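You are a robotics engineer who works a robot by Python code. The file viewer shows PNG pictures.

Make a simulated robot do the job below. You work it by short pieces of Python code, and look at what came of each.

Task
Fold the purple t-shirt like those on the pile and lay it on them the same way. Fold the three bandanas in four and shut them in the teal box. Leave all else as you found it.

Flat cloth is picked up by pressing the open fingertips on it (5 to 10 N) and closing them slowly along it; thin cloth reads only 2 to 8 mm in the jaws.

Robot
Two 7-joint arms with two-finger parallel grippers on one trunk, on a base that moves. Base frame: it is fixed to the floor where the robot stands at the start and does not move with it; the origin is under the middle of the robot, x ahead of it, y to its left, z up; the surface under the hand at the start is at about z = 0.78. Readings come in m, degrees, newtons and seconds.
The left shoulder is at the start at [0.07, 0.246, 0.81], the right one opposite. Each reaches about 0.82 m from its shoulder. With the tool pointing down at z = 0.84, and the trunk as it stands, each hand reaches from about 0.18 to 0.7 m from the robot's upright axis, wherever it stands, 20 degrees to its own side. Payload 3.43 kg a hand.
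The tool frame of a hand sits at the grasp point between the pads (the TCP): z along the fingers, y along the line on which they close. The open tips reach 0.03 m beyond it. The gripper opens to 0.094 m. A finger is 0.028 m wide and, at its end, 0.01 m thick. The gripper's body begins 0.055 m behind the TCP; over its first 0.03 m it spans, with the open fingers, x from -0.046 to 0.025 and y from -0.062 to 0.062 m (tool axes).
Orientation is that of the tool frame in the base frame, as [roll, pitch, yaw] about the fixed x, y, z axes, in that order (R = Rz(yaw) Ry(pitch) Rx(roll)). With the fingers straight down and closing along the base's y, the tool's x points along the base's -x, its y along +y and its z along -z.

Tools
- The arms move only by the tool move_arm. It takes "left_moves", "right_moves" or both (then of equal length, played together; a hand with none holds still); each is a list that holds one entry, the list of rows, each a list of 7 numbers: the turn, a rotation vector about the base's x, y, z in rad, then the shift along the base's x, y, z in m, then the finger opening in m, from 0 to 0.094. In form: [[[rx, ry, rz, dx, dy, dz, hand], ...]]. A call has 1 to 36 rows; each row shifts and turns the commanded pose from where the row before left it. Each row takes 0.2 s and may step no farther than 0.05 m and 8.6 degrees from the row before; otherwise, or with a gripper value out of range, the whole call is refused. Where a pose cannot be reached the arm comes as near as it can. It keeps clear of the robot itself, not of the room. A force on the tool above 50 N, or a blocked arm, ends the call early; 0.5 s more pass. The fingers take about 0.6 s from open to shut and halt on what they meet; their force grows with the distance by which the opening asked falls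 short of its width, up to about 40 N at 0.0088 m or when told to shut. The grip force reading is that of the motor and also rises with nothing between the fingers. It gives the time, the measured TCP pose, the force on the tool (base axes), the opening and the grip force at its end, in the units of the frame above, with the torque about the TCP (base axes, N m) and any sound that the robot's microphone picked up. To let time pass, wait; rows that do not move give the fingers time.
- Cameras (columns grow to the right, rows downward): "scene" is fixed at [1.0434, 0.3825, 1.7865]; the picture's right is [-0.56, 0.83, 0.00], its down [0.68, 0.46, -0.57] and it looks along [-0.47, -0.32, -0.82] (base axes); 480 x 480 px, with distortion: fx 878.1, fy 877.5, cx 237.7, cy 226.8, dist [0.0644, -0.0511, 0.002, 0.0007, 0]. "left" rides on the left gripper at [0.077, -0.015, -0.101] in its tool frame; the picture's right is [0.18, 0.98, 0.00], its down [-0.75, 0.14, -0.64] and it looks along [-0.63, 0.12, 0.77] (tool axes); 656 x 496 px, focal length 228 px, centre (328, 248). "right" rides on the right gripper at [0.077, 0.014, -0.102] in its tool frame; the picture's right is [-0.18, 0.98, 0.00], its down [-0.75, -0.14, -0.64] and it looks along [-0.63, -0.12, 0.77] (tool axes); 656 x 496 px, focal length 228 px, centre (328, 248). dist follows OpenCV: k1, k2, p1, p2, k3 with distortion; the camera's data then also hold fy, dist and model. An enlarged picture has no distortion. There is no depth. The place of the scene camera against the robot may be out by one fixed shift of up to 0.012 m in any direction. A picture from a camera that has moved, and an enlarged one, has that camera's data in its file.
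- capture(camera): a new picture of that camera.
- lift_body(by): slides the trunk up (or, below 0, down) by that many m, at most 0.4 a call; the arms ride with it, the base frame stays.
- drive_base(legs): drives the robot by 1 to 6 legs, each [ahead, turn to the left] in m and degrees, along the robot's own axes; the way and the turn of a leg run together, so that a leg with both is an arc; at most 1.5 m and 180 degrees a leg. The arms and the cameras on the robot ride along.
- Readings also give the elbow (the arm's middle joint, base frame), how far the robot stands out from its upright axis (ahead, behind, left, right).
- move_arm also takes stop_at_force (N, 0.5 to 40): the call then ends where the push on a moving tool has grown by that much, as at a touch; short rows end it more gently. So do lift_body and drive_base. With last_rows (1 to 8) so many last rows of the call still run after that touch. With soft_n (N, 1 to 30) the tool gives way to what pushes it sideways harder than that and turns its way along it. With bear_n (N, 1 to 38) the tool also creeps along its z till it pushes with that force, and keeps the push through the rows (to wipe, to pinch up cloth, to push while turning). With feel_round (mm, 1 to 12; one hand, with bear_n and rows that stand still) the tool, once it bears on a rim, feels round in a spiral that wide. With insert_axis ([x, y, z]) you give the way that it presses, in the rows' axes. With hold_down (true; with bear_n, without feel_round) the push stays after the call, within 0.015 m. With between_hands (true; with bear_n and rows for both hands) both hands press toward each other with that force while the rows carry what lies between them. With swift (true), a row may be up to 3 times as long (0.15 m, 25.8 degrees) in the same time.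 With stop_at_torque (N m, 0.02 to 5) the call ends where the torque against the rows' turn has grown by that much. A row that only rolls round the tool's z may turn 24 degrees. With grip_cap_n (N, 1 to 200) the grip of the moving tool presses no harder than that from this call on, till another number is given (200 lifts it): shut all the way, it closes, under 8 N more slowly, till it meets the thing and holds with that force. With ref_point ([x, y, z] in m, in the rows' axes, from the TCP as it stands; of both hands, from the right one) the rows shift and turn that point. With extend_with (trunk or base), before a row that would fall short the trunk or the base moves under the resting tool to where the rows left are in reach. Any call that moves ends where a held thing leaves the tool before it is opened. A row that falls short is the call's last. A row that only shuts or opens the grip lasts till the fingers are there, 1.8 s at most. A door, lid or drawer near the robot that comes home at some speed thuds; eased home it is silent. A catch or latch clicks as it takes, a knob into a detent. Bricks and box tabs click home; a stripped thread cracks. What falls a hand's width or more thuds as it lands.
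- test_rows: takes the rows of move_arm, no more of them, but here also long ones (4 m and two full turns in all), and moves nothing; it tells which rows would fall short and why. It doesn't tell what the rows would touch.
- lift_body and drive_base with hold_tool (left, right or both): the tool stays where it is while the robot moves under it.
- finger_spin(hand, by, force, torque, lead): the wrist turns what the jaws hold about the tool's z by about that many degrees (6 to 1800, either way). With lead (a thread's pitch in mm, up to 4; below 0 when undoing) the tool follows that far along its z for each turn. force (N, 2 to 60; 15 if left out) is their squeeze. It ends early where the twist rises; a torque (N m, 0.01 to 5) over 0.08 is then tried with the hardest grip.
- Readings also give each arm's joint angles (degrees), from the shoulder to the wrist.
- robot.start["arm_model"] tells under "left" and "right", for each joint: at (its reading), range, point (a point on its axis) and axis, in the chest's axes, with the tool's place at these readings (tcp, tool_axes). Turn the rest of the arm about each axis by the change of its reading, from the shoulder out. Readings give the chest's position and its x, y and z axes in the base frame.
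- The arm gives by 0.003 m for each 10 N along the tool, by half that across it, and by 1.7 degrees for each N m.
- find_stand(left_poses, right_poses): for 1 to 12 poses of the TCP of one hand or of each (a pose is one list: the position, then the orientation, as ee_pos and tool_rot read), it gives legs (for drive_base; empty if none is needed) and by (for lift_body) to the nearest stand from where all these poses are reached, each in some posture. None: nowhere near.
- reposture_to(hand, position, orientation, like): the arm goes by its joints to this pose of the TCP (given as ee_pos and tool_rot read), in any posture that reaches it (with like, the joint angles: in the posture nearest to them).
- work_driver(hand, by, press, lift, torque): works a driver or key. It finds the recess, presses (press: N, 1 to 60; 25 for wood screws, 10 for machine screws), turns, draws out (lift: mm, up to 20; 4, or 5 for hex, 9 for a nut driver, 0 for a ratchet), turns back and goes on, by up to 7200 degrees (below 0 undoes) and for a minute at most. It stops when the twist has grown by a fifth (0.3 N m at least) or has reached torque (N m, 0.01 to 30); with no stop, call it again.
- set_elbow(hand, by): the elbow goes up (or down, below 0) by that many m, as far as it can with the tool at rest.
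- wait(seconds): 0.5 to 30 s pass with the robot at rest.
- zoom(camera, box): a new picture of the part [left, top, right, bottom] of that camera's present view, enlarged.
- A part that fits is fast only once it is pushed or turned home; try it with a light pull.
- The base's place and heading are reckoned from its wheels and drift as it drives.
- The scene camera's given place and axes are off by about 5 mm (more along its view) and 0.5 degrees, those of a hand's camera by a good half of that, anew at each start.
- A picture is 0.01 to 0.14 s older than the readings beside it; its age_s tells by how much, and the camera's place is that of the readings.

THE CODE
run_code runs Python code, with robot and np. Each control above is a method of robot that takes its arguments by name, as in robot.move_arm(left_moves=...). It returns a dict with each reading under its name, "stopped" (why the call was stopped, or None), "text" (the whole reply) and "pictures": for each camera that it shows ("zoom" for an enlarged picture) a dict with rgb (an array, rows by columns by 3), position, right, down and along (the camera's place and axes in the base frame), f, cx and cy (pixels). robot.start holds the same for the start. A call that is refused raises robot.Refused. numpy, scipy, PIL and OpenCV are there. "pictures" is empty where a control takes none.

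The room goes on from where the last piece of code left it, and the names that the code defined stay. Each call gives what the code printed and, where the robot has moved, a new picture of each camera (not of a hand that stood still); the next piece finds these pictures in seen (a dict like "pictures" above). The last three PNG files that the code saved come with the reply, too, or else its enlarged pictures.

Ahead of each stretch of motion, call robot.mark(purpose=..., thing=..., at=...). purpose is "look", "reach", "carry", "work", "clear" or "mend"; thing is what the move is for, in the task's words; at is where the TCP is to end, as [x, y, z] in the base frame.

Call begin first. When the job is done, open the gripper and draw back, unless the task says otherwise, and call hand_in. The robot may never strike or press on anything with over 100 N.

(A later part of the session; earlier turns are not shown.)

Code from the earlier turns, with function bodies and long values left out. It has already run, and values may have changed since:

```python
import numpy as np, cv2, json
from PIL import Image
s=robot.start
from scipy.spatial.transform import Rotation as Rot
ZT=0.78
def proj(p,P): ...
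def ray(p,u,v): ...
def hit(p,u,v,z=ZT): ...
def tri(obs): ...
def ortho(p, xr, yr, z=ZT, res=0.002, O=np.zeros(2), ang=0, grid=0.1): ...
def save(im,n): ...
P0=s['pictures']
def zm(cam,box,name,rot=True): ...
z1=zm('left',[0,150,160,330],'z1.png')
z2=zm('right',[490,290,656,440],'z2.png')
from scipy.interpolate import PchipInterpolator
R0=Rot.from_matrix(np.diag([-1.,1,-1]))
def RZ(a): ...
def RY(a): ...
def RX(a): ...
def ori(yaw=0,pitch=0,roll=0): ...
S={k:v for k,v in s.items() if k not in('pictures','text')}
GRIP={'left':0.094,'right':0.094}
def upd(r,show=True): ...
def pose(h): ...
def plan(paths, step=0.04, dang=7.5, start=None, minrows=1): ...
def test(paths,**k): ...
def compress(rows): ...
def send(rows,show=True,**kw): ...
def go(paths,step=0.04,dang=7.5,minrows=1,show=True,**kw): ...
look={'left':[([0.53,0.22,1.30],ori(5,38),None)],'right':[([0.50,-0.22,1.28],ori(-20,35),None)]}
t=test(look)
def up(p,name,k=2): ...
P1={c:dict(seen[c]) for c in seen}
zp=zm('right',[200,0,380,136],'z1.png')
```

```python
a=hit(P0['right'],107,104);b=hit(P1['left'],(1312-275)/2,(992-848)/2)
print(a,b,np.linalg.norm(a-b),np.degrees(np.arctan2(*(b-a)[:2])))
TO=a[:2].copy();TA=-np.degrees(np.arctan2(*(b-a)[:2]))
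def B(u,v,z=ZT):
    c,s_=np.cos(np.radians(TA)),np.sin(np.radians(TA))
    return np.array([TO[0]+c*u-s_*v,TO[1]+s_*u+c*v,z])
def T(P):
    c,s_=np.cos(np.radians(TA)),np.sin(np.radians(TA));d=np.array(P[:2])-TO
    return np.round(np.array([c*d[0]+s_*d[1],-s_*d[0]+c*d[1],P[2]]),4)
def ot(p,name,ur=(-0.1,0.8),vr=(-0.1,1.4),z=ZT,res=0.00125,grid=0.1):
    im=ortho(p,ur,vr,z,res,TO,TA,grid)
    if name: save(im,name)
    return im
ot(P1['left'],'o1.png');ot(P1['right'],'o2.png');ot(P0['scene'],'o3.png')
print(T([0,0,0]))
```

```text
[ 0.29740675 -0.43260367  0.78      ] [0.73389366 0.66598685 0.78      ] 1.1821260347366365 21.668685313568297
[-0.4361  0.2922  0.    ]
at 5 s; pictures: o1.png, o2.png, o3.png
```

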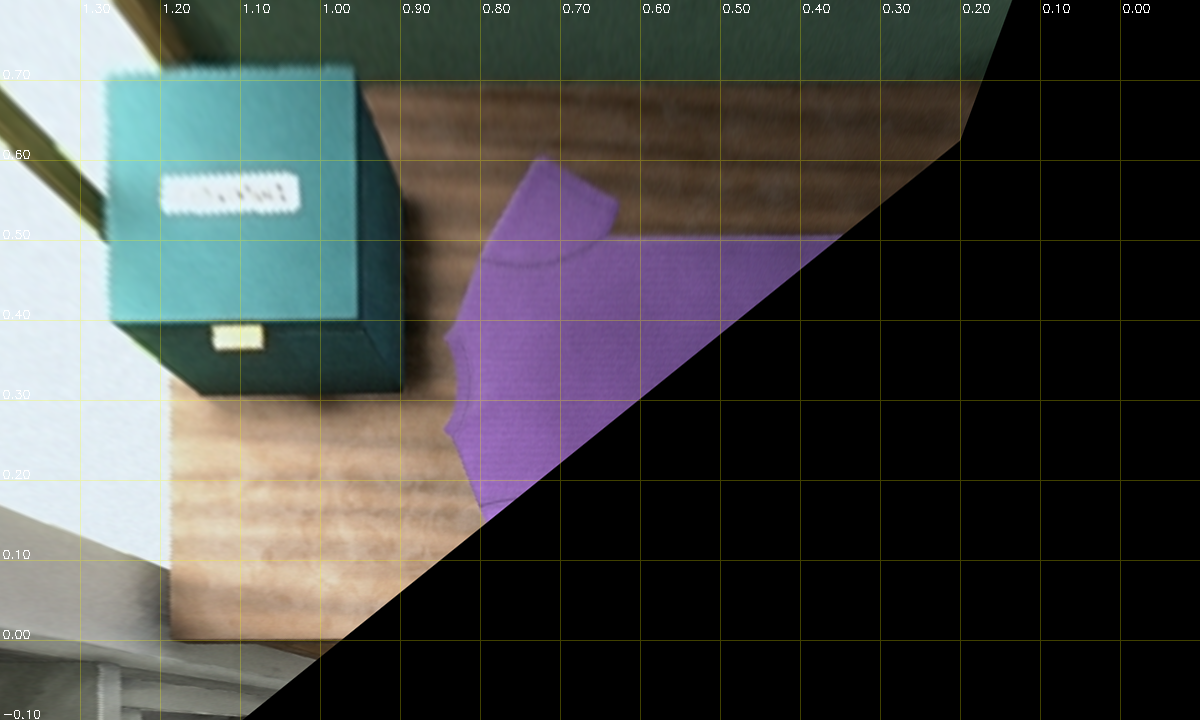

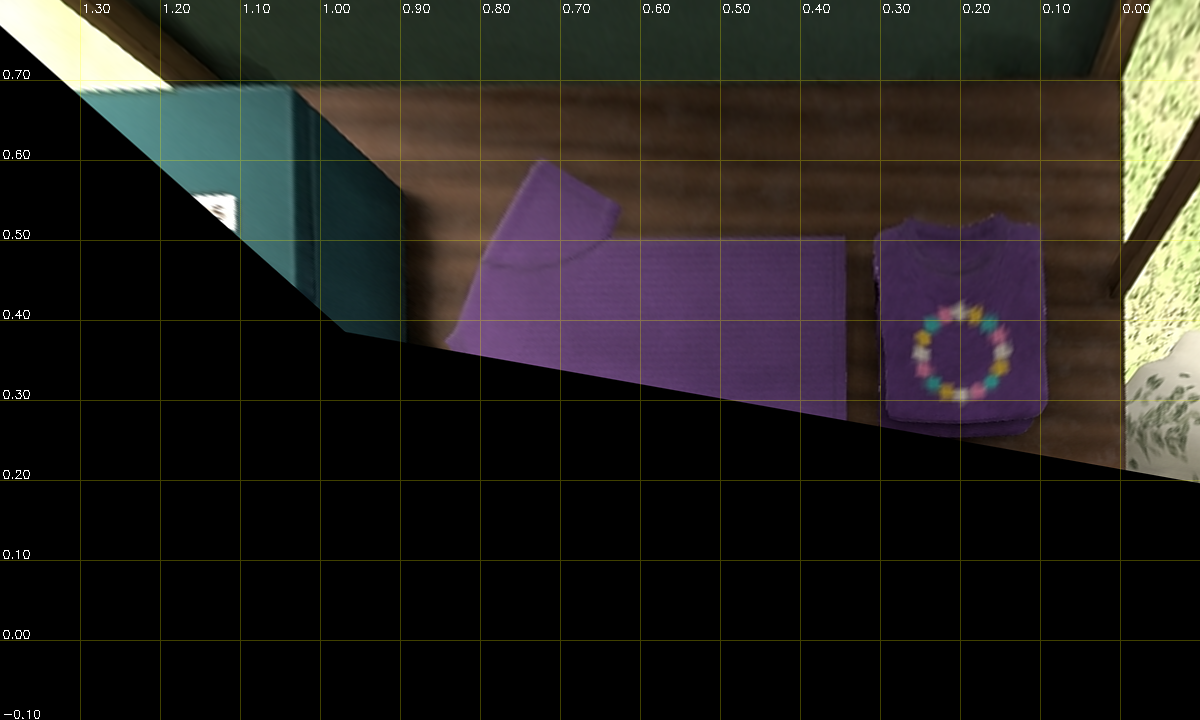

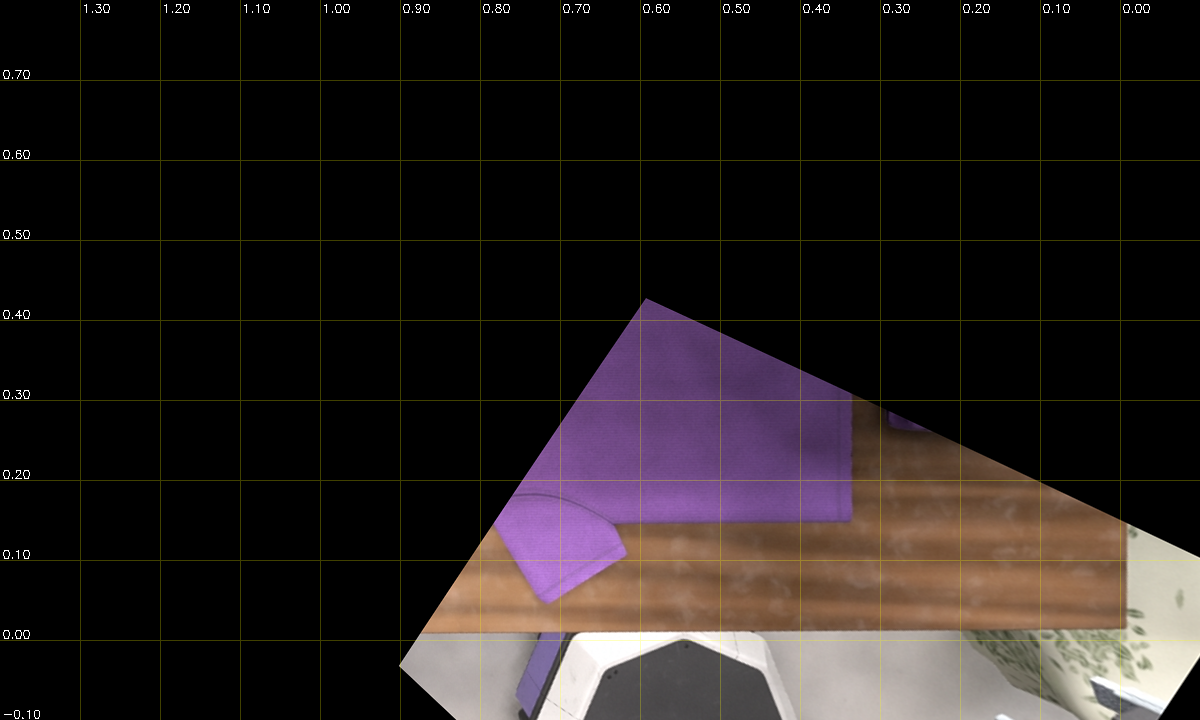

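```python
def vert(p,u,vr=(-0.1,1.3),zr=(0.75,1.45),res=0.00125,grid=0.1):
    zs=np.arange(zr[1],zr[0],-res);vs=np.arange(vr[1],vr[0],-res)
    V,Z=np.meshgrid(vs,zs);c,s_=np.cos(np.radians(TA)),np.sin(np.radians(TA))
    P=np.stack([TO[0]+c*u-s_*V,TO[1]+s_*u+c*V,Z],-1)
    uv=np.nan_to_num(proj(p,P),nan=-10).astype(np.float32)
    im=cv2.remap(p['rgb'],uv[...,0],uv[...,1],cv2.INTER_CUBIC);ov=im.copy()
    for x in np.arange(np.ceil(zr[0]/grid)*grid,zr[1],grid):
        r=int(round((zr[1]-x)/res));cv2.line(ov,(0,r),(im.shape[1],r),(255,255,0),1)
    for y in np.arange(np.ceil(vr[0]/grid)*grid,vr[1],grid):
        r=int(round((vr[1]-y)/res));cv2.line(ov,(r,0),(r,im.shape[0]),(255,255,0),1)
    im=cv2.addWeighted(im,0.75,ov,0.25,0)
    for x in np.arange(np.ceil(zr[0]/grid)*grid,zr[1],grid):
        r=int(round((zr[1]-x)/res));cv2.putText(im,f'{x:.2f}',(2,r-2),0,0.4,(255,255,255),1)
    for y in np.arange(np.ceil(vr[0]/grid)*grid,vr[1],grid):
        r=int(round((vr[1]-y)/res));cv2.putText(im,f'{y:.2f}',(r+2,12),0,0.4,(255,255,255),1)
    return im
save(np.vstack([vert(P1['left'],0.435),vert(P1['right'],0.435)]),'v1.png')
za=zm('left',[0,165,220,331],'z1.png');zb=zm('right',[446,185,656,345],'z2.png')
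```

```text
at 5 s; pictures: v1.png, z1.png, z2.png
```

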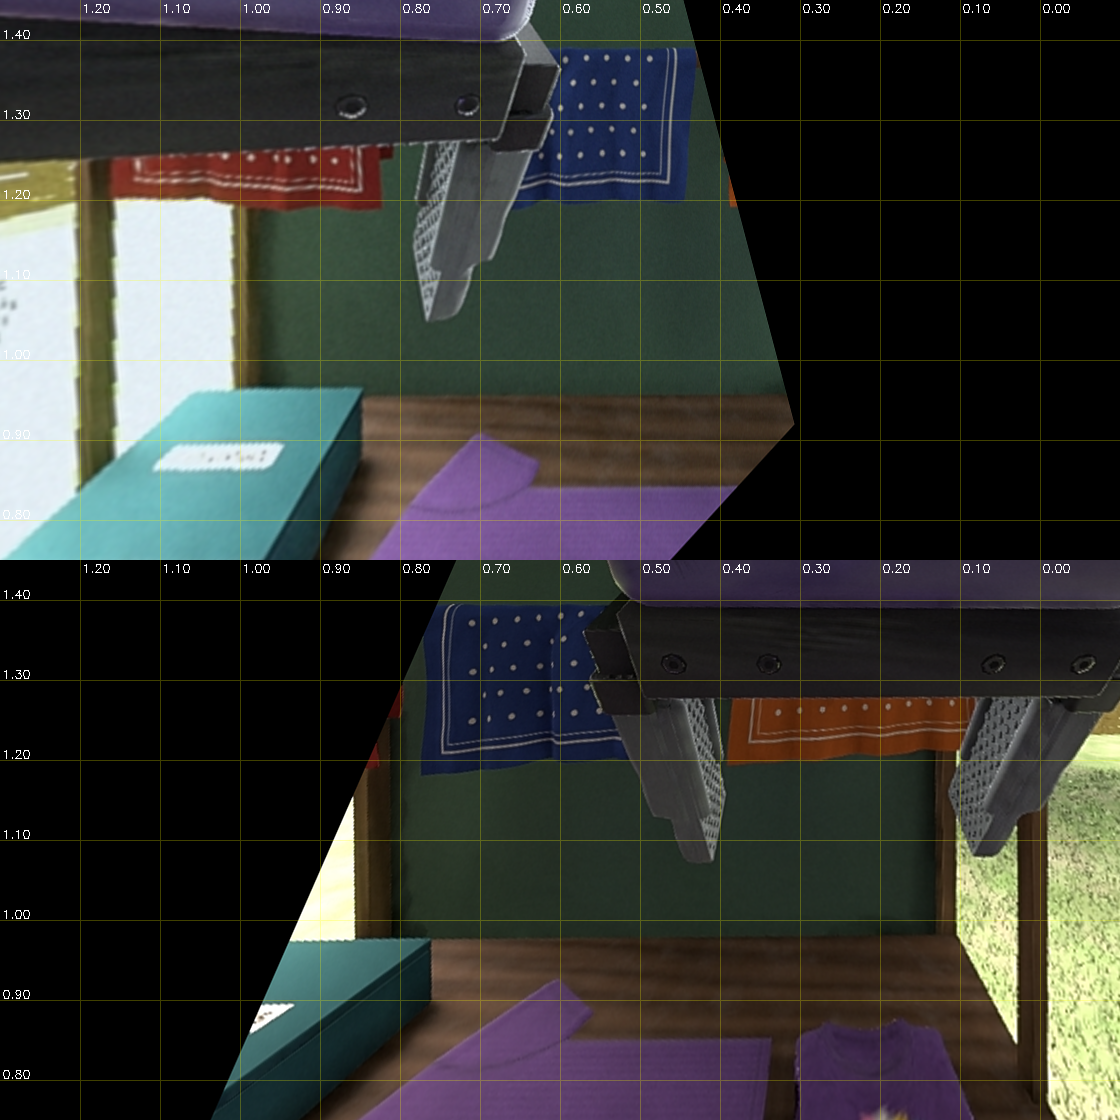

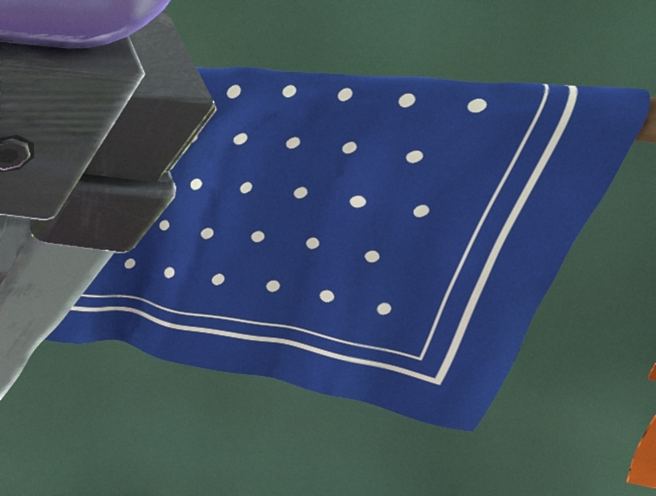

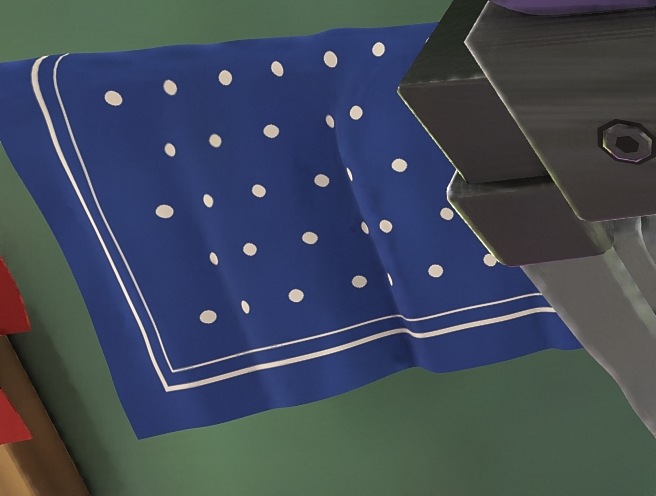

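```python
sc0=P0['scene'];sc1=dict(P1['scene']);sc1s=dict(sc1);sc1s['position']=sc1['position']-np.array([0,0,0.219])
im=np.hstack([cv2.resize(sc0['rgb'][0:260,240:480],None,fx=3,fy=3,interpolation=cv2.INTER_CUBIC),cv2.resize(sc1['rgb'][0:260,240:480],None,fx=3,fy=3,interpolation=cv2.INTER_CUBIC)])
save(im,'c.png')
# column foot
for z in(0.2,0.25,0.3): print(z,hit(sc0,321,186,z),hit(sc0,421,238,z),hit(sc0,448,197,z))
# pile top corners seen by two cameras
def zpix(p,x,y): return (p,p['rgb'].shape[1]-1-x,p['rgb'].shape[0]-1-y)
print('pile near-left top',[ (T(X),e) for X,e in [tri([zpix(zp,218,458),zpix(z1,575,283)])]])
print('pile far-left top',[ (T(X),e) for X,e in [tri([zpix(zp,152,97),zpix(z1,508,90)])]])
print('box top near-right',[ (T(X),e) for X,e in [tri([zpix(z2,220,235),(P1['left'],(1311-639)/2,(991-750)/2)])]])
print('box top far-right',[ (T(X),e) for X,e in [tri([(P1['right'],(1311-188)/2,(991-760)/2),(P1['left'],(1311-726)/2,(991-668)/2)])]])
print('box tab',[ (T(X),e) for X,e in [tri([zpix(z2,60,249),(P1['left'],(1311-571)/2,(991-726)/2)])]])
```

```text
0.2 [-0.06754675 -0.14885563  0.2       ] [-0.06815453  0.10442356  0.2       ] [-0.20158719  0.10219333  0.2       ]
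0.25 [-0.03253424 -0.13210947  0.25      ] [-0.03312288  0.11318739  0.25      ] [-0.16235027  0.11102745  0.25      ]
0.3 [ 0.00247826 -0.11536331  0.3       ] [0.00190878 0.12195123 0.3       ] [-0.12311336  0.11986157  0.3       ]
pile near-left top [(array([0.2695, 0.2892, 0.7984]), [0.001280757317799313, 0.001280757317799263])]
pile far-left top [(array([0.4818, 0.3042, 0.8013]), [0.0020957846340169967, 0.002095784634017038])]
box top near-right [(array([0.3075, 0.898 , 0.8778]), [0.0010396238622731831, 0.0010396238622735396])]
box top far-right [(array([0.5624, 0.8974, 0.8793]), [0.00021632991539585227, 0.0002163299153959399])]
box tab [(array([0.2811, 0.998 , 0.8726]), [0.002565707795910958, 0.0025657077959107453])]
at 5 s; pictures: c.png
```

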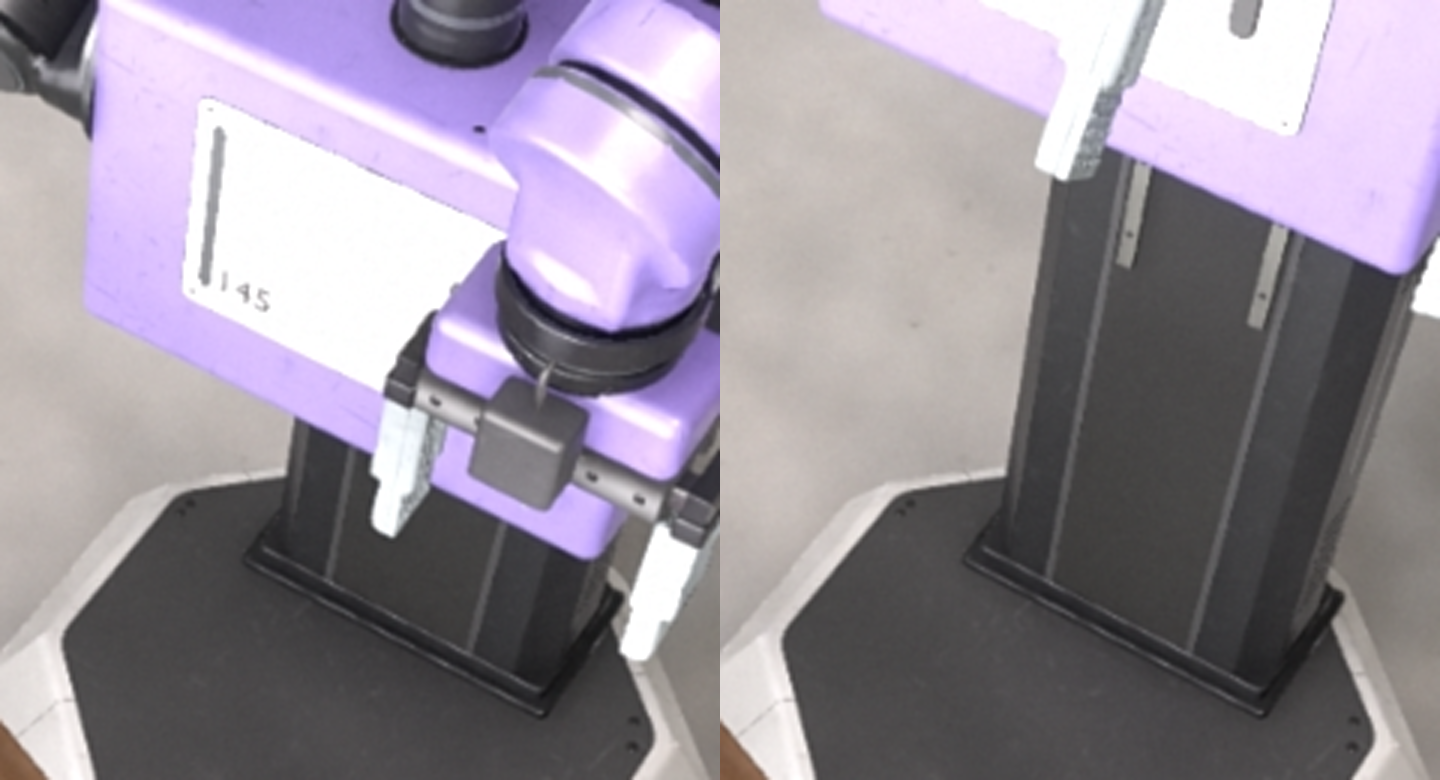

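```python
print(tri([(sc0,240+88/3,308/3),(sc1s,240+(822-720)/3,14/3)]))
print(tri([(sc0,240+590/3,558/3),(sc1s,240+(1400-720)/3,273/3)]))
from scipy.optimize import least_squares
AM=s['arm_model']
def fk(h,q,full=False):
    m=AM[h];R=np.eye(3);t=np.zeros(3);pts=[]
    for i in range(7):
        a=np.array(m['axis'][i]);a=a/np.linalg.norm(a);p=np.array(m['point'][i])
        pts.append(R@p+t)
        Ri=Rot.from_rotvec(a*np.radians(q[i]-m['at'][i])).as_matrix()
        t=R@(p-Ri@p)+t;R=R@Ri
    P=R@np.array(m['tcp'])+t;A=R@np.array(m['tool_axes']).T
    return (P,A,pts) if full else (P,A)
def chest():
    A=np.array(S['chest axes']).T;return np.array(S['chest position']),A
for h in('left','right'):
    P,A,pts=fk(h,S[h+'_joint angles'],True);c,CA=chest()
    print(c+CA@P,S[h+'_ee_pos'],Rot.from_matrix(CA@A).as_euler('xyz',degrees=True),S[h+'_joint angles'],S[h+'_elbow'])
    print(np.linalg.norm(pts[3]-pts[1]),np.linalg.norm(pts[5]-pts[3]),np.linalg.norm(P-pts[5]))
print(S['chest position'],S['robot x, y, heading'],S['stands out'])
```

```text
(array([ 0.14242892, -0.16728661,  0.65120197]), [0.000281159097574365, 0.0002811590975742489])
(array([0.15067392, 0.15924204, 0.6613844 ]), [0.0004658186049131971, 0.00046581860491321344])
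[0.52974078 0.22060603 1.30204425] [0.5301, 0.2203, 1.3017] [ 179.52887034   37.99367258 -175.06622023] [145.6, 33.7, 82.2, 70.3, -37.1, -122.9, 82.5] [0.219, 0.382, 1.24]
0.29101186002882284 0.33574913384696814 0.1900001385282824
[ 0.50006053 -0.22060579  1.28078255] [0.5, -0.2203, 1.2806] [-179.98247819   34.87177425  160.03942951] [147.6, 34.2, 80.2, 77.0, -29.9, -134.6, 107.3] [0.211, -0.385, 1.244]
0.2910606699313753 0.33580432309953545 0.1900023435354627
[-0.0001, -0.0001, 1.0303] [-0.0036, 0.0017, -0.3] [0.56, 0.27, 0.45, 0.46]
at 5 s; pictures: none, as the robot has not moved
```

```python
def basepose():
    x,y,h=S['robot x, y, heading'];t=T([x,y,0]);return t[0],t[1],h-TA
def legs_to(u,v,hd=0,back=False):
    u0,v0,h0=basepose();d=np.hypot(u-u0,v-v0);a=np.degrees(np.arctan2(v-v0,u-u0))
    if back: a=(a+360)%360-180;d=-d
    return [[0,float(a-h0)],[float(d),0],[0,float(hd-a)]]
print(basepose(),legs_to(-0.19,0.54))
pre={'left':[([0.37,0.20,1.10],ori(-90),0.04)],'right':[([0.37,-0.20,1.10],ori(90),0.04)]}
t=test(pre)
if 'short' not in t['text']:
    robot.mark(purpose='reach',thing='purple t-shirt',at=B(0.18,0.74,1.10).tolist())
    go(pre)
    r=upd(robot.drive_base(legs=legs_to(-0.19,0.54)))
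    print(basepose(),S['stands out'],S['chest position'])
```

```text
(np.float64(-0.4401), np.float64(0.2925), np.float64(21.368685313568296)) [[0, 23.331942357120365], [0.35186113738234864, 0], [0, -44.70062767068866]]
every row is in reach
t 8.8 stopped: None
  left [0.3697, 0.1995, 1.0999] [-179.4, 0.2, 89.9] F [0.1, -0.1, 0.4] w 0.04 g 0.1
  right [0.3699, -0.1998, 1.1] [-179.9, 0.2, -90.1] F [-0.2, 0.0, 0.1] w 0.04 g 0.2
  | left joints allow a turn about the tool's z of: [220.0, -170.0]
  | right joints allow a turn about the tool's z of: [170.0, -220.0]
t 14.5 stopped: None
  left [0.7509, 0.1977, 1.0999] [-179.4, 0.2, 69.2] F [-0.7, 0.0, 0.1] w 0.04 g 0.2
  right [0.6099, -0.1752, 1.0999] [-180.0, 0.1, -110.9] F [-0.2, -0.3, 0.2] w 0.04 g 0.1
(np.float64(-0.1764), np.float64(0.5526), np.float64(0.8686853135682959)) [0.43, 0.27, 0.53, 0.53] [0.3346, 0.1424, 1.0311]
at 15 s; pictures: scene, right, left
```

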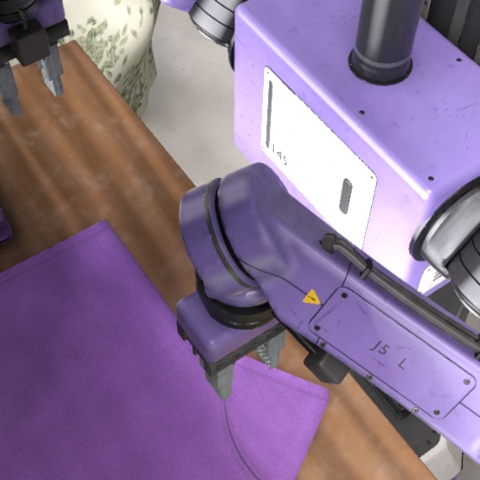

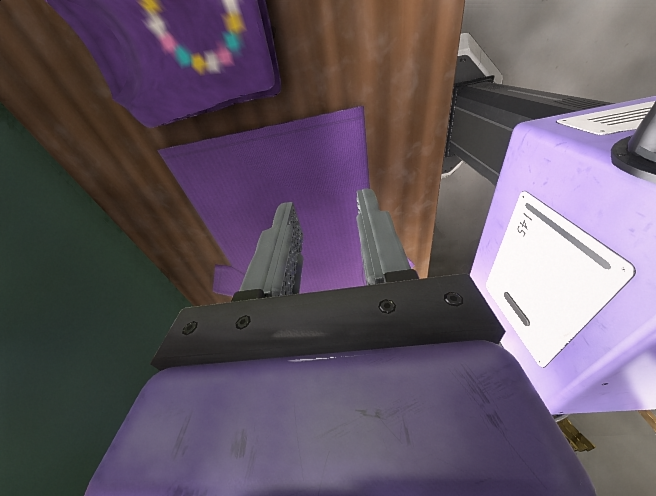

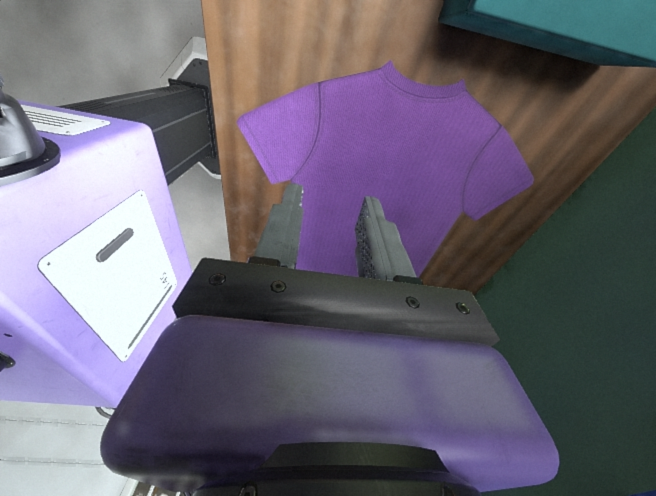

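```python
P2={c:dict(seen[c]) for c in seen}
ot(P2['left'],'o1.png',(-0.05,0.75),(0.45,1.0),res=0.0008,grid=0.05)
ot(P2['right'],'o2.png',(-0.05,0.75),(0.1,0.7),res=0.0008,grid=0.05)
zq=zm('right',[40,0,300,150],'z1.png')
```

```text
at 15 s; pictures: o1.png, o2.png, z1.png
```

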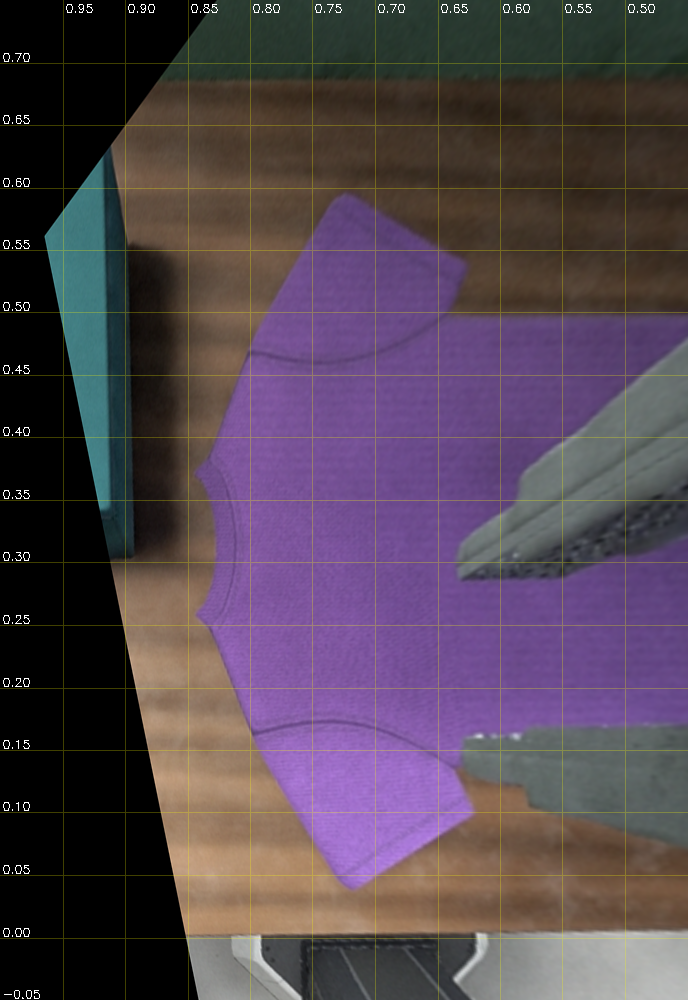

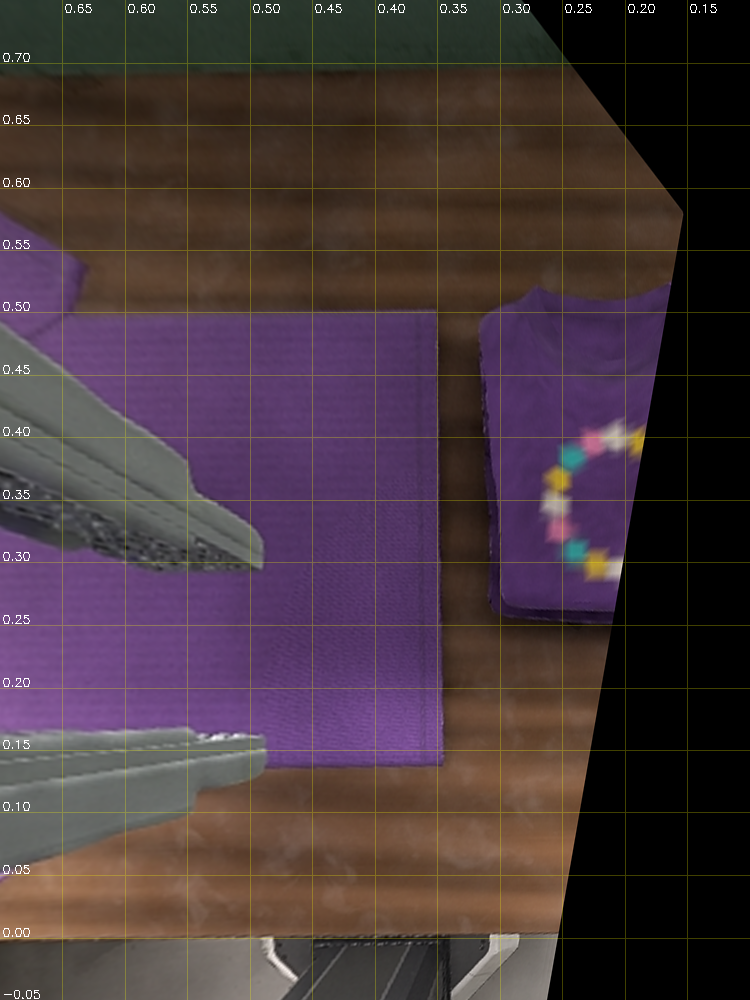

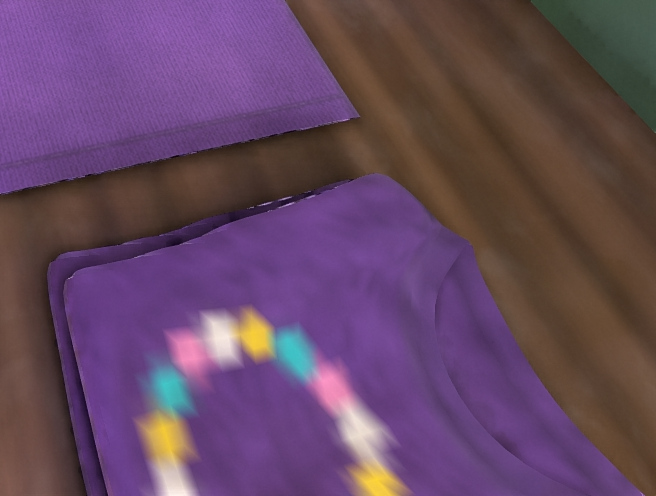

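```python
for a_,b_ in [((292,193),(329,388)),((273,216),(293,352)),((261,247),(255,333)),((277,318),(187,350)),((305,343),(168,390)),((340,360),(165,440)),((205,62),(470,243))]:
    X,e=tri([zpix(zp,*a_),zpix(zq,*b_)]);print(T(X),np.round(e,4))
ims=[ot(p,None,(0.2,0.56),(0.06,0.36),z=0.81,res=0.0005,grid=0.05) for p in(zp,P2['right'])]
save(np.hstack(ims),'o1.png')
```

```text
[0.3689 0.2293 0.8306] [0.0033 0.0033]
[0.3616 0.2435 0.8256] [0.0037 0.0037]
[0.3483 0.2536 0.822 ] [0.0035 0.0035]
[0.3112 0.253  0.8208] [0.0038 0.0038]
[0.294  0.2413 0.8254] [0.0034 0.0034]
[0.287  0.2248 0.819 ] [0.003 0.003]
[0.4833 0.2682 0.8255] [0.0046 0.0046]
at 15 s; pictures: o1.png
```

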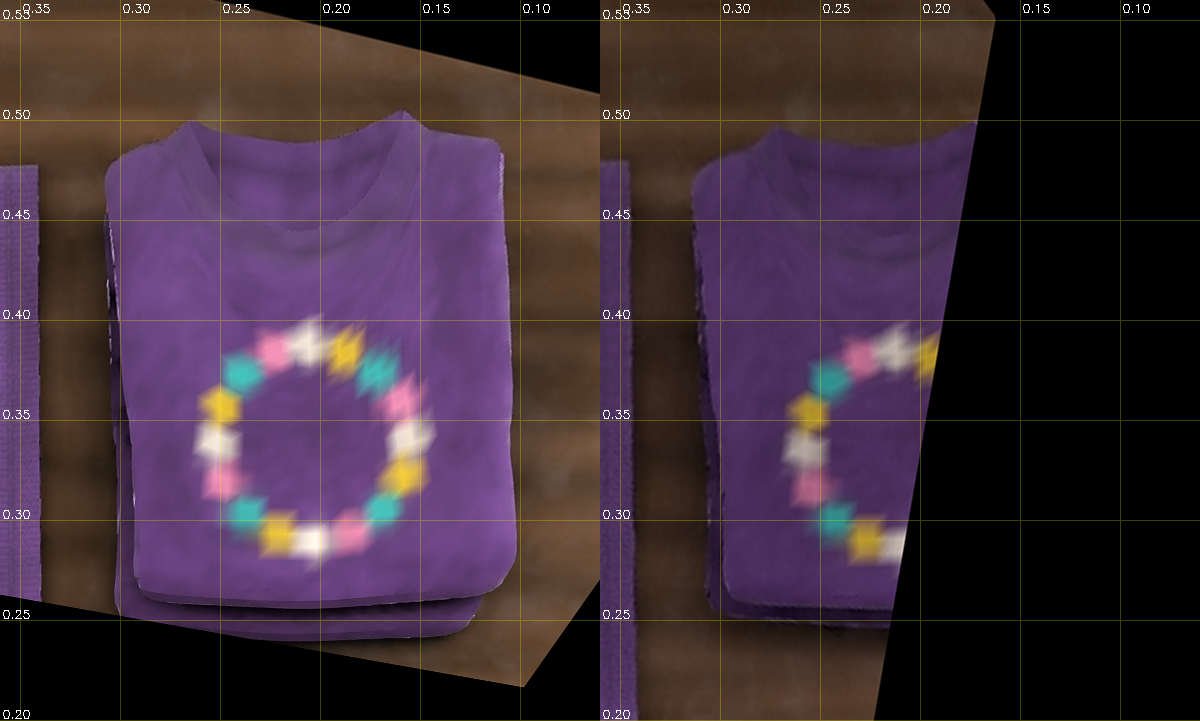

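```python
def O(yaw=0,tu=0,tv=0):
    # hand yaw in the table frame; tu: fingers lean toward +u, tv: toward +v
    return RZ(TA)*RX(tv)*RY(-tu)*RZ(yaw)*R0
def TP(h): return T(S[h+'_ee_pos'])
def st():
    for h in('left','right'): print(' ',h,'T',TP(h),'q',S[h+'_joint angles'],'elbow',T(S[h+'_elbow']))
p={'left':[(B(0.09,0.707,0.92),O(-90),0.042),(B(0.079,0.705,0.825),O(-90),0.042)],
   'right':[(B(0.167,0.372,0.92),O(90),0.038),(B(0.165,0.372,0.825),O(90),0.038)]}
t=test(p)
if 'short' not in t['text']:
    robot.mark(purpose='reach',thing='purple t-shirt, near sleeve and hem corner',at=B(0.079,0.705,0.81).tolist())
    go(p,step=0.035);st()
```

```text
left hand would fall short: row 5, 6, 7, 8 (row 5: joint 4 at its end (1 is at the shoulder); short by 0.014 m and 0.0 degrees; the last pose is in reach with the trunk moved by 0.15 m; with extend_with the robot looks for a place from which the rows are in reach)
at 15 s; pictures: scene
```

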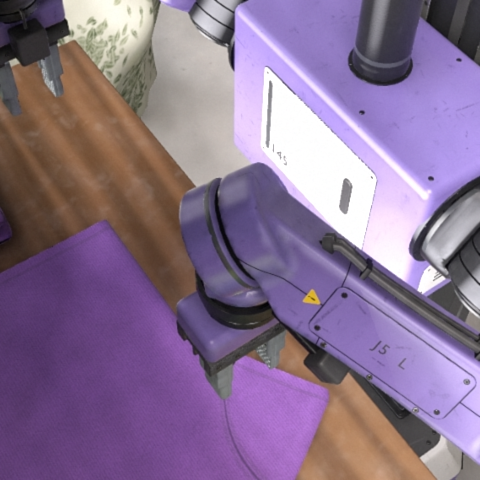

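```python
def ik(h,P,R,stand,q0=None,tries=4):
    # stand=(u,v,heading,chest z)
    u,v,hd,cz=stand;c=B(u,v,cz);CA=RZ(TA+hd).as_matrix()
    Pc=CA.T@(np.array(P)-c);Ac=CA.T@R.as_matrix()
    rg=np.array(AM[h]['range']);lo,hi=rg[:,0]+2,rg[:,1]-2
    q0=np.array(S[h+'_joint angles'] if q0 is None else q0,float);best=None
    rs=np.random.RandomState(0)
    for k in range(tries):
        qs=np.clip(q0+(rs.randn(7)*25 if k else 0),lo+1e-3,hi-1e-3)
        def f(q):
            p_,A=fk(h,q);return np.r_[(p_-Pc)*1000,Rot.from_matrix(A@Ac.T).as_rotvec()*200,(q-q0)*0.003]
        r=least_squares(f,qs,bounds=(lo,hi),max_nfev=60);e=np.linalg.norm(r.fun[:6])
        if best is None or e<best[0]: best=(e,r.x)
        if e<0.5: break
    return best
def chk(h,pts,stand):
    q=None;out=[]
    for P,R in pts:
        e,q=ik(h,P,R,stand,q);out.append(round(e,1))
    _,_,js=fk(h,q,True)
    print(h,stand,out,np.round(q),'elbow',np.round(js[3],2))
for cz in(1.10,1.14):
    stn=(-0.1764,0.5526,0.87,cz)
    chk('left',[(B(0.079,0.705,0.81),O(-90)),(B(0.22,0.705,0.92),O(-90,-15)),(B(0.37,0.705,0.82),O(-90,-35))],stn)
    chk('right',[(B(0.165,0.372,0.81),O(90)),(B(0.22,0.372,0.86),O(90,-15)),(B(0.29,0.372,0.82),O(90,-35))],stn)
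    for u in(-0.13,-0.11):
        stn=(u,0.5526,0.87,cz)
        chk('left',[(B(0.555,0.71,0.81),O(-90)),(B(0.42,0.71,0.92),O(-90,15)),(B(0.26,0.71,0.82),O(-90,35))],stn)
        chk('right',[(B(0.472,0.372,0.81),O(90)),(B(0.42,0.372,0.86),O(90,15)),(B(0.35,0.372,0.82),O(90,35))],stn)
```

```text
left (-0.1764, 0.5526, 0.87, 1.1) [np.float64(21.5), np.float64(0.0), np.float64(0.0)] [  88.    8.   59.   38.   -5. -128.  -20.] elbow [ 0.36  0.26 -0.02]
right (-0.1764, 0.5526, 0.87, 1.1) [np.float64(0.0), np.float64(0.0), np.float64(0.0)] [  86.   35.   75.   79.  -24. -122.   -5.] elbow [ 0.32 -0.39 -0.02]
left (-0.13, 0.5526, 0.87, 1.1) [np.float64(4.8), np.float64(0.0), np.float64(0.0)] [  56.   59.   94.  142. -125. -100.   25.] elbow [ 0.21  0.48 -0.1 ]
right (-0.13, 0.5526, 0.87, 1.1) [np.float64(0.0), np.float64(0.0), np.float64(0.0)] [  76.   60.   81.  128. -121.  -82.   15.] elbow [ 0.23 -0.48 -0.04]
left (-0.11, 0.5526, 0.87, 1.1) [np.float64(0.0), np.float64(0.0), np.float64(13.1)] [  64.   57.   84.  142. -123. -102.   31.] elbow [ 0.23  0.47 -0.08]
right (-0.11, 0.5526, 0.87, 1.1) [np.float64(0.0), np.float64(0.0), np.float64(0.0)] [  75.   62.   81.  132. -122.  -84.   18.] elbow [ 0.22 -0.49 -0.05]
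left (-0.1764, 0.5526, 0.87, 1.14) [np.float64(6.9), np.float64(0.0), np.float64(0.0)] [  74.    6.   91.   29.  -31. -139.  -14.] elbow [ 0.35  0.25 -0.08]
right (-0.1764, 0.5526, 0.87, 1.14) [np.float64(0.0), np.float64(0.0), np.float64(0.0)] [  82.   33.   74.   75.  -28. -117.  -11.] elbow [ 0.32 -0.38 -0.04]
left (-0.13, 0.5526, 0.87, 1.14) [np.float64(10.4), np.float64(0.0), np.float64(0.0)] [  40.   57.  102.  137. -135.  -97.   20.] elbow [ 0.19  0.47 -0.13]
right (-0.13, 0.5526, 0.87, 1.14) [np.float64(0.0), np.float64(0.0), np.float64(0.0)] [  74.   58.   76.  124. -128.  -78.   17.] elbow [ 0.24 -0.48 -0.06]
left (-0.11, 0.5526, 0.87, 1.14) [np.float64(0.0), np.float64(0.0), np.float64(0.0)] [  94.   48.   48.  140. -132.  -87.   46.] elbow [ 0.28  0.45 -0.  ]
right (-0.11, 0.5526, 0.87, 1.14) [np.float64(0.0), np.float64(0.0), np.float64(0.0)] [  71.   60.   78.  128. -129.  -80.   19.] elbow [ 0.23 -0.48 -0.06]
at 15 s; pictures: none, as the robot has not moved
```

```python
robot.mark(purpose='reach',thing='purple t-shirt, near sleeve and hem corner',at=B(0.079,0.705,0.81).tolist())
upd(robot.lift_body(by=0.135,hold_tool='both'));print(S['chest position'])
t=test(p)
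if 'short' not in t['text']:
    go(p,step=0.035);st()
```

```text
t 17.1 stopped: None
  left [0.7507, 0.1977, 1.0992] [-179.3, 0.2, 69.2] F [-0.2, -0.1, 0.3] w 0.04 g 0.1
  right [0.6102, -0.1755, 1.0992] [-179.9, 0.2, -110.9] F [-0.5, -0.3, 0.5] w 0.04 g 0.1
[0.3345, 0.1423, 1.1647]
left hand would fall short: row 3, 4, 5, 6, 7 (row 3: joint 4 at its end (1 is at the shoulder); short by 0.011 m and 0.0 degrees; another posture of the arm reaches the last pose; with extend_with the robot looks for a place from which the rows are in reach)
at 17 s; pictures: scene
```

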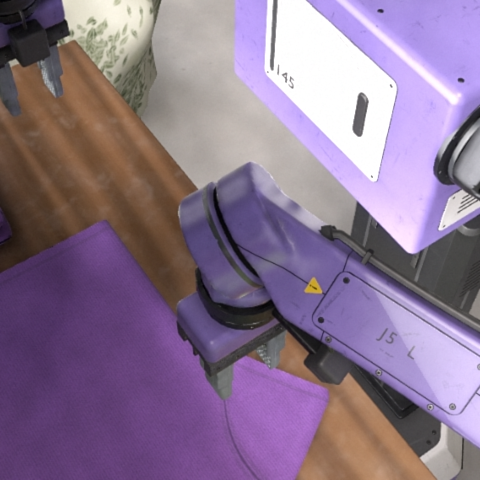

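```python
p={'left':[(B(0.15,0.712,0.93),O(-90),0.042),(B(0.105,0.707,0.855),O(-90),0.042),(B(0.080,0.705,0.822),O(-90),0.042)],
   'right':[(B(0.175,0.37,0.93),O(90),0.038),(B(0.167,0.372,0.855),O(90),0.038),(B(0.165,0.372,0.822),O(90),0.038)]}
t=test(p,step=0.03)
if 'short' not in t['text']:
    go(p,step=0.03);st()
```

```text
every row is in reach
t 19.9 stopped: None
  left [0.6323, 0.1925, 0.823] [-179.9, -0.2, 68.3] F [-0.2, 0.1, -0.1] w 0.0429 g 0.1
  right [0.5879, -0.1475, 0.8223] [179.8, 0.1, -111.4] F [-0.3, 0.4, -0.4] w 0.037 g 0.0
  | left joints allow a turn about the tool's z of: [200.0, -140.0]
  | right joints allow a turn about the tool's z of: [160.0, -180.0]
  left T [0.0804 0.7046 0.823 ] q [69.1, 57.8, 73.2, 142.1, -96.1, -94.7, 27.0] elbow [0.0484 1.0281 1.094 ]
  right T [0.1647 0.3722 0.8223] q [62.2, 60.9, 88.2, 130.6, -88.7, -95.0, 11.8] elbow [0.0473 0.0668 1.087 ]
at 20 s; pictures: scene, right, left
```

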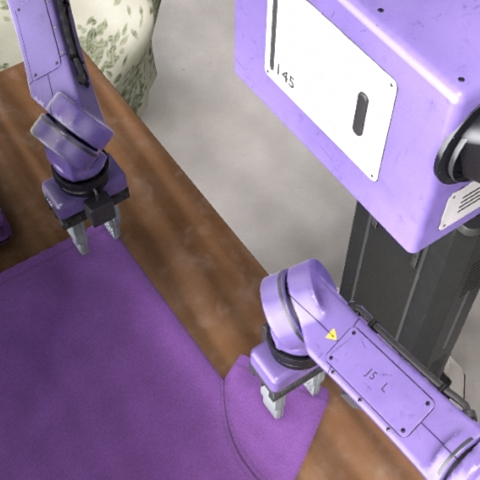

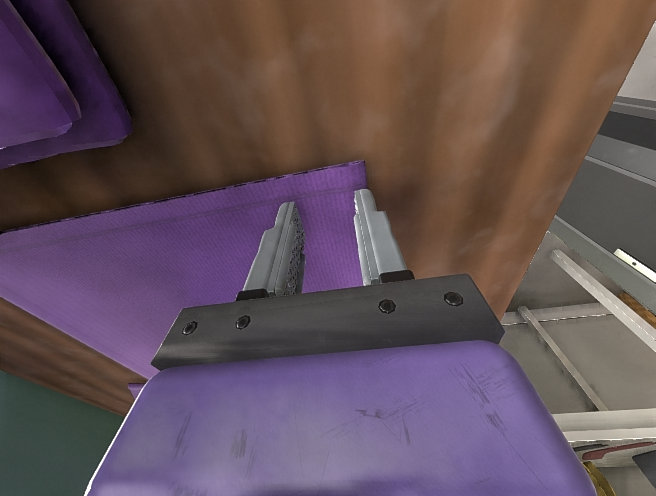

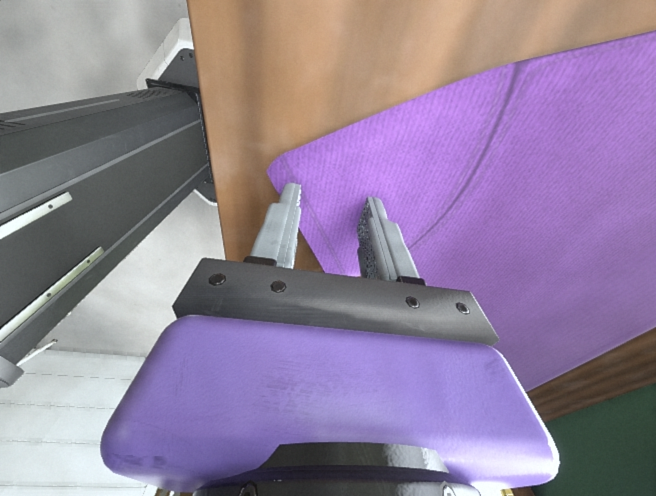

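```python
def foot(h,p,name=None,z=0.782,half=0.07,res=0.00025,w=None):
    P,R=pose(h);c=T(P);w=S[h+'_width'] if w is None else w
    ur=(c[0]-half,c[0]+half);vr=(c[1]-half,c[1]+half)
    im=ot(p,None,ur,vr,z,res,0.02)
    for sg in(1,-1):
        q=[T(P+R.apply([x,sg*(w/2+y),0.03])) for x,y in[(-.014,0),(.014,0),(.014,.01),(-.014,.01)]]
        cv2.polylines(im,[np.array([[(vr[1]-a[1])/res,(ur[1]-a[0])/res] for a in q],np.int32)],True,(0,255,0),1)
    if name: save(im,name)
    return im
save(np.hstack([foot('left',seen['left'])[:555,:555],foot('right',seen['right'])[:555,:555]]),'o1.png')
zz=zm('right',[240,130,420,266],'z1.png')
zz=zm('right',[0,0,180,180],'z2.png')
```

```text
at 20 s; pictures: o1.png, z1.png, z2.png
```

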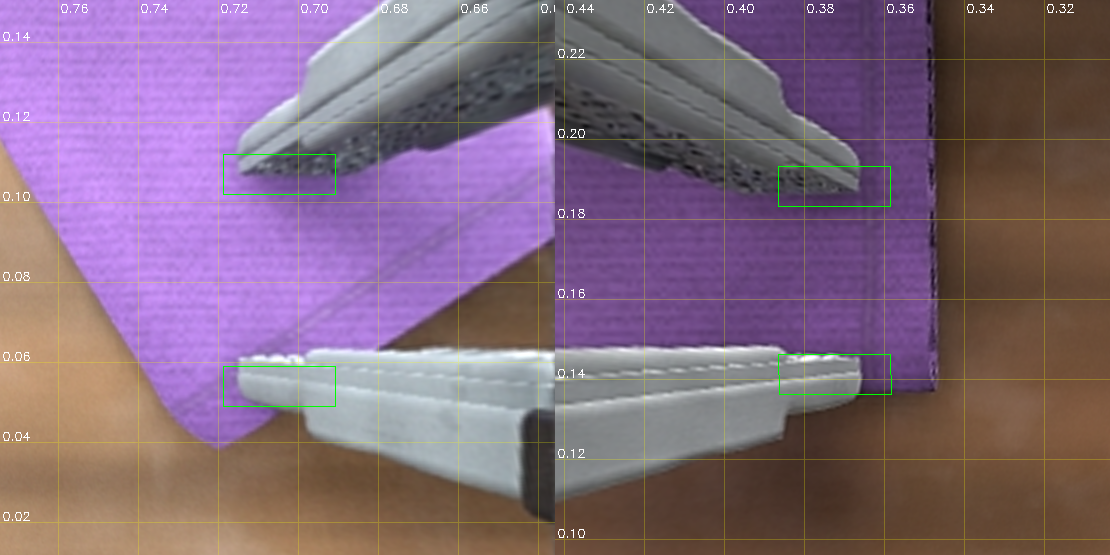

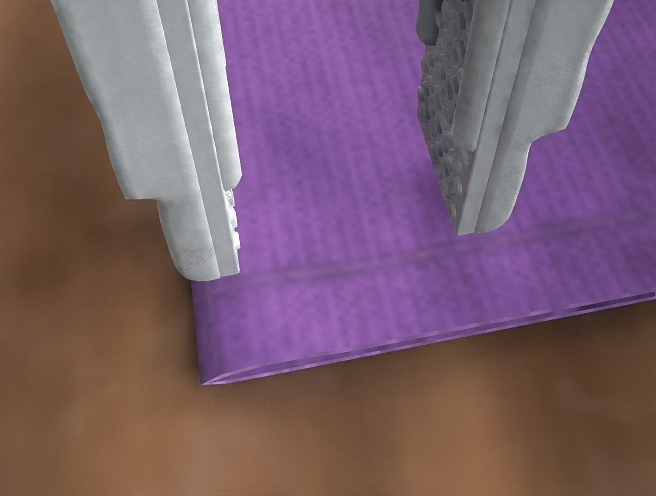

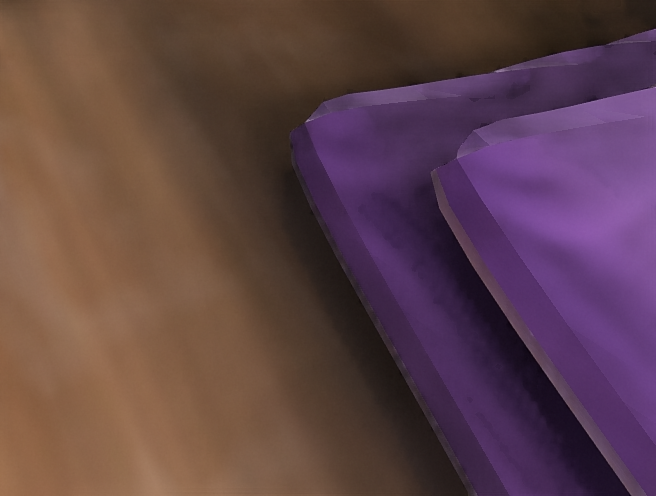

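```python
def dT(du,dv,dz=0): return B(du,dv,dz)-B(0,0,0)
def row(d,w,rv=(0,0,0)): return [float(x) for x in(*rv,*d,w)]
robot.mark(purpose='reach',thing='purple t-shirt, pinch near sleeve and hem corner',at=B(0.10,0.708,0.81).tolist())
rows={'left':[row(dT(0,0.002,-0.004),0.042)]*2+[row([0,0,0],0.042)]*4,'right':[row(dT(0.001,0,-0.004),0.038)]*2+[row([0,0,0],0.038)]*4}
r=send(rows,bear_n=7);st()
```

```text
t 21.3 stopped: None
  left [0.6325, 0.1959, 0.8124] [-179.9, 0.0, 68.3] F [-1.1, -1.1, 7.8] w 0.0402 g 0.8
  right [0.5893, -0.1479, 0.8125] [-179.8, 0.1, -111.4] F [-0.8, -1.2, 7.5] w 0.037 g 0.1
  | left joints allow a turn about the tool's z of: [200.0, -140.0]
  | right joints allow a turn about the tool's z of: [160.0, -180.0]
  left T [0.0793 0.7078 0.8124] q [68.0, 58.4, 72.2, 141.1, -98.7, -92.5, 25.3] elbow [0.0445 1.0298 1.092 ]
  right T [0.1661 0.3724 0.8125] q [61.6, 60.2, 87.3, 129.3, -90.8, -93.5, 11.1] elbow [0.0488 0.0684 1.084 ]
at 21 s; pictures: scene, right, left
```

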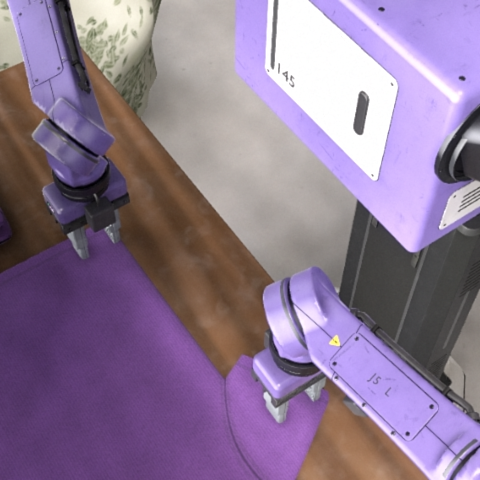

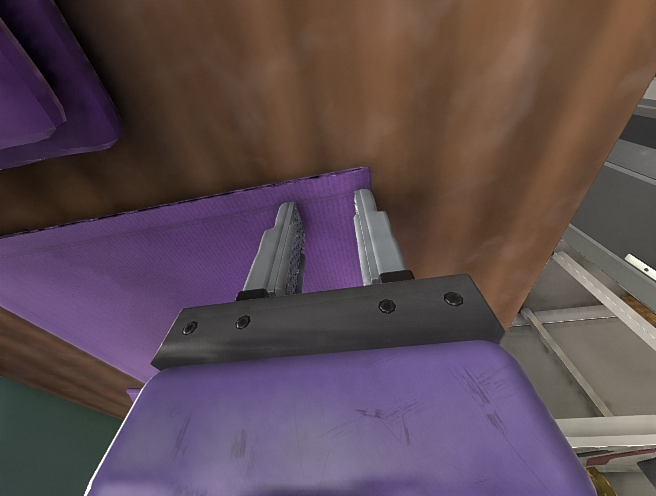

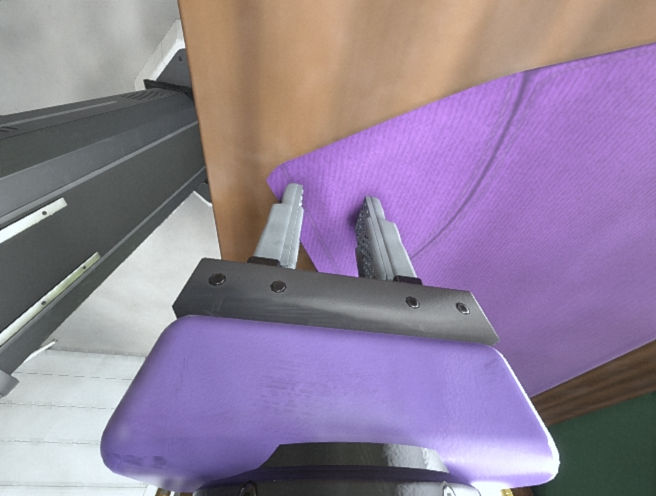

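```python
def closerows(w0,shift,n=8,tail=2):
    return [row(np.array(shift)/n,max(0,w0*(1-(i+1)/n))) for i in range(n)]+[row([0,0,0],0)]*tail
r=send({'left':closerows(0.040,dT(0.018,0)),'right':closerows(0.037,dT(0.016,0))},bear_n=7);st()
za=zm('right',[220,110,440,276],'z1.png');zb=zm('left',[220,110,440,276],'z2.png')
```

```text
t 23.7 stopped: None
  left [0.6485, 0.1909, 0.8124] [-179.9, 0.1, 68.5] F [-1.9, 1.8, 8.6] w 0.0043 g 5.7
  right [0.6038, -0.1527, 0.8127] [-179.9, 0.0, -111.4] F [-1.9, 0.2, 5.5] w 0.0038 g 40.1
  | left joints allow a turn about the tool's z of: [190.0, -150.0]
  | right joints allow a turn about the tool's z of: [160.0, -180.0]
  left T [0.0961 0.7091 0.8124] q [69.4, 57.9, 72.9, 138.6, -96.6, -91.4, 22.8] elbow [0.0484 1.0281 1.095 ]
  right T [0.1814 0.3733 0.8127] q [62.8, 58.7, 87.4, 126.4, -89.3, -93.3, 9.4] elbow [0.0555 0.0733 1.084 ]
at 24 s; pictures: scene, right, left, z1.png, z2.png
```

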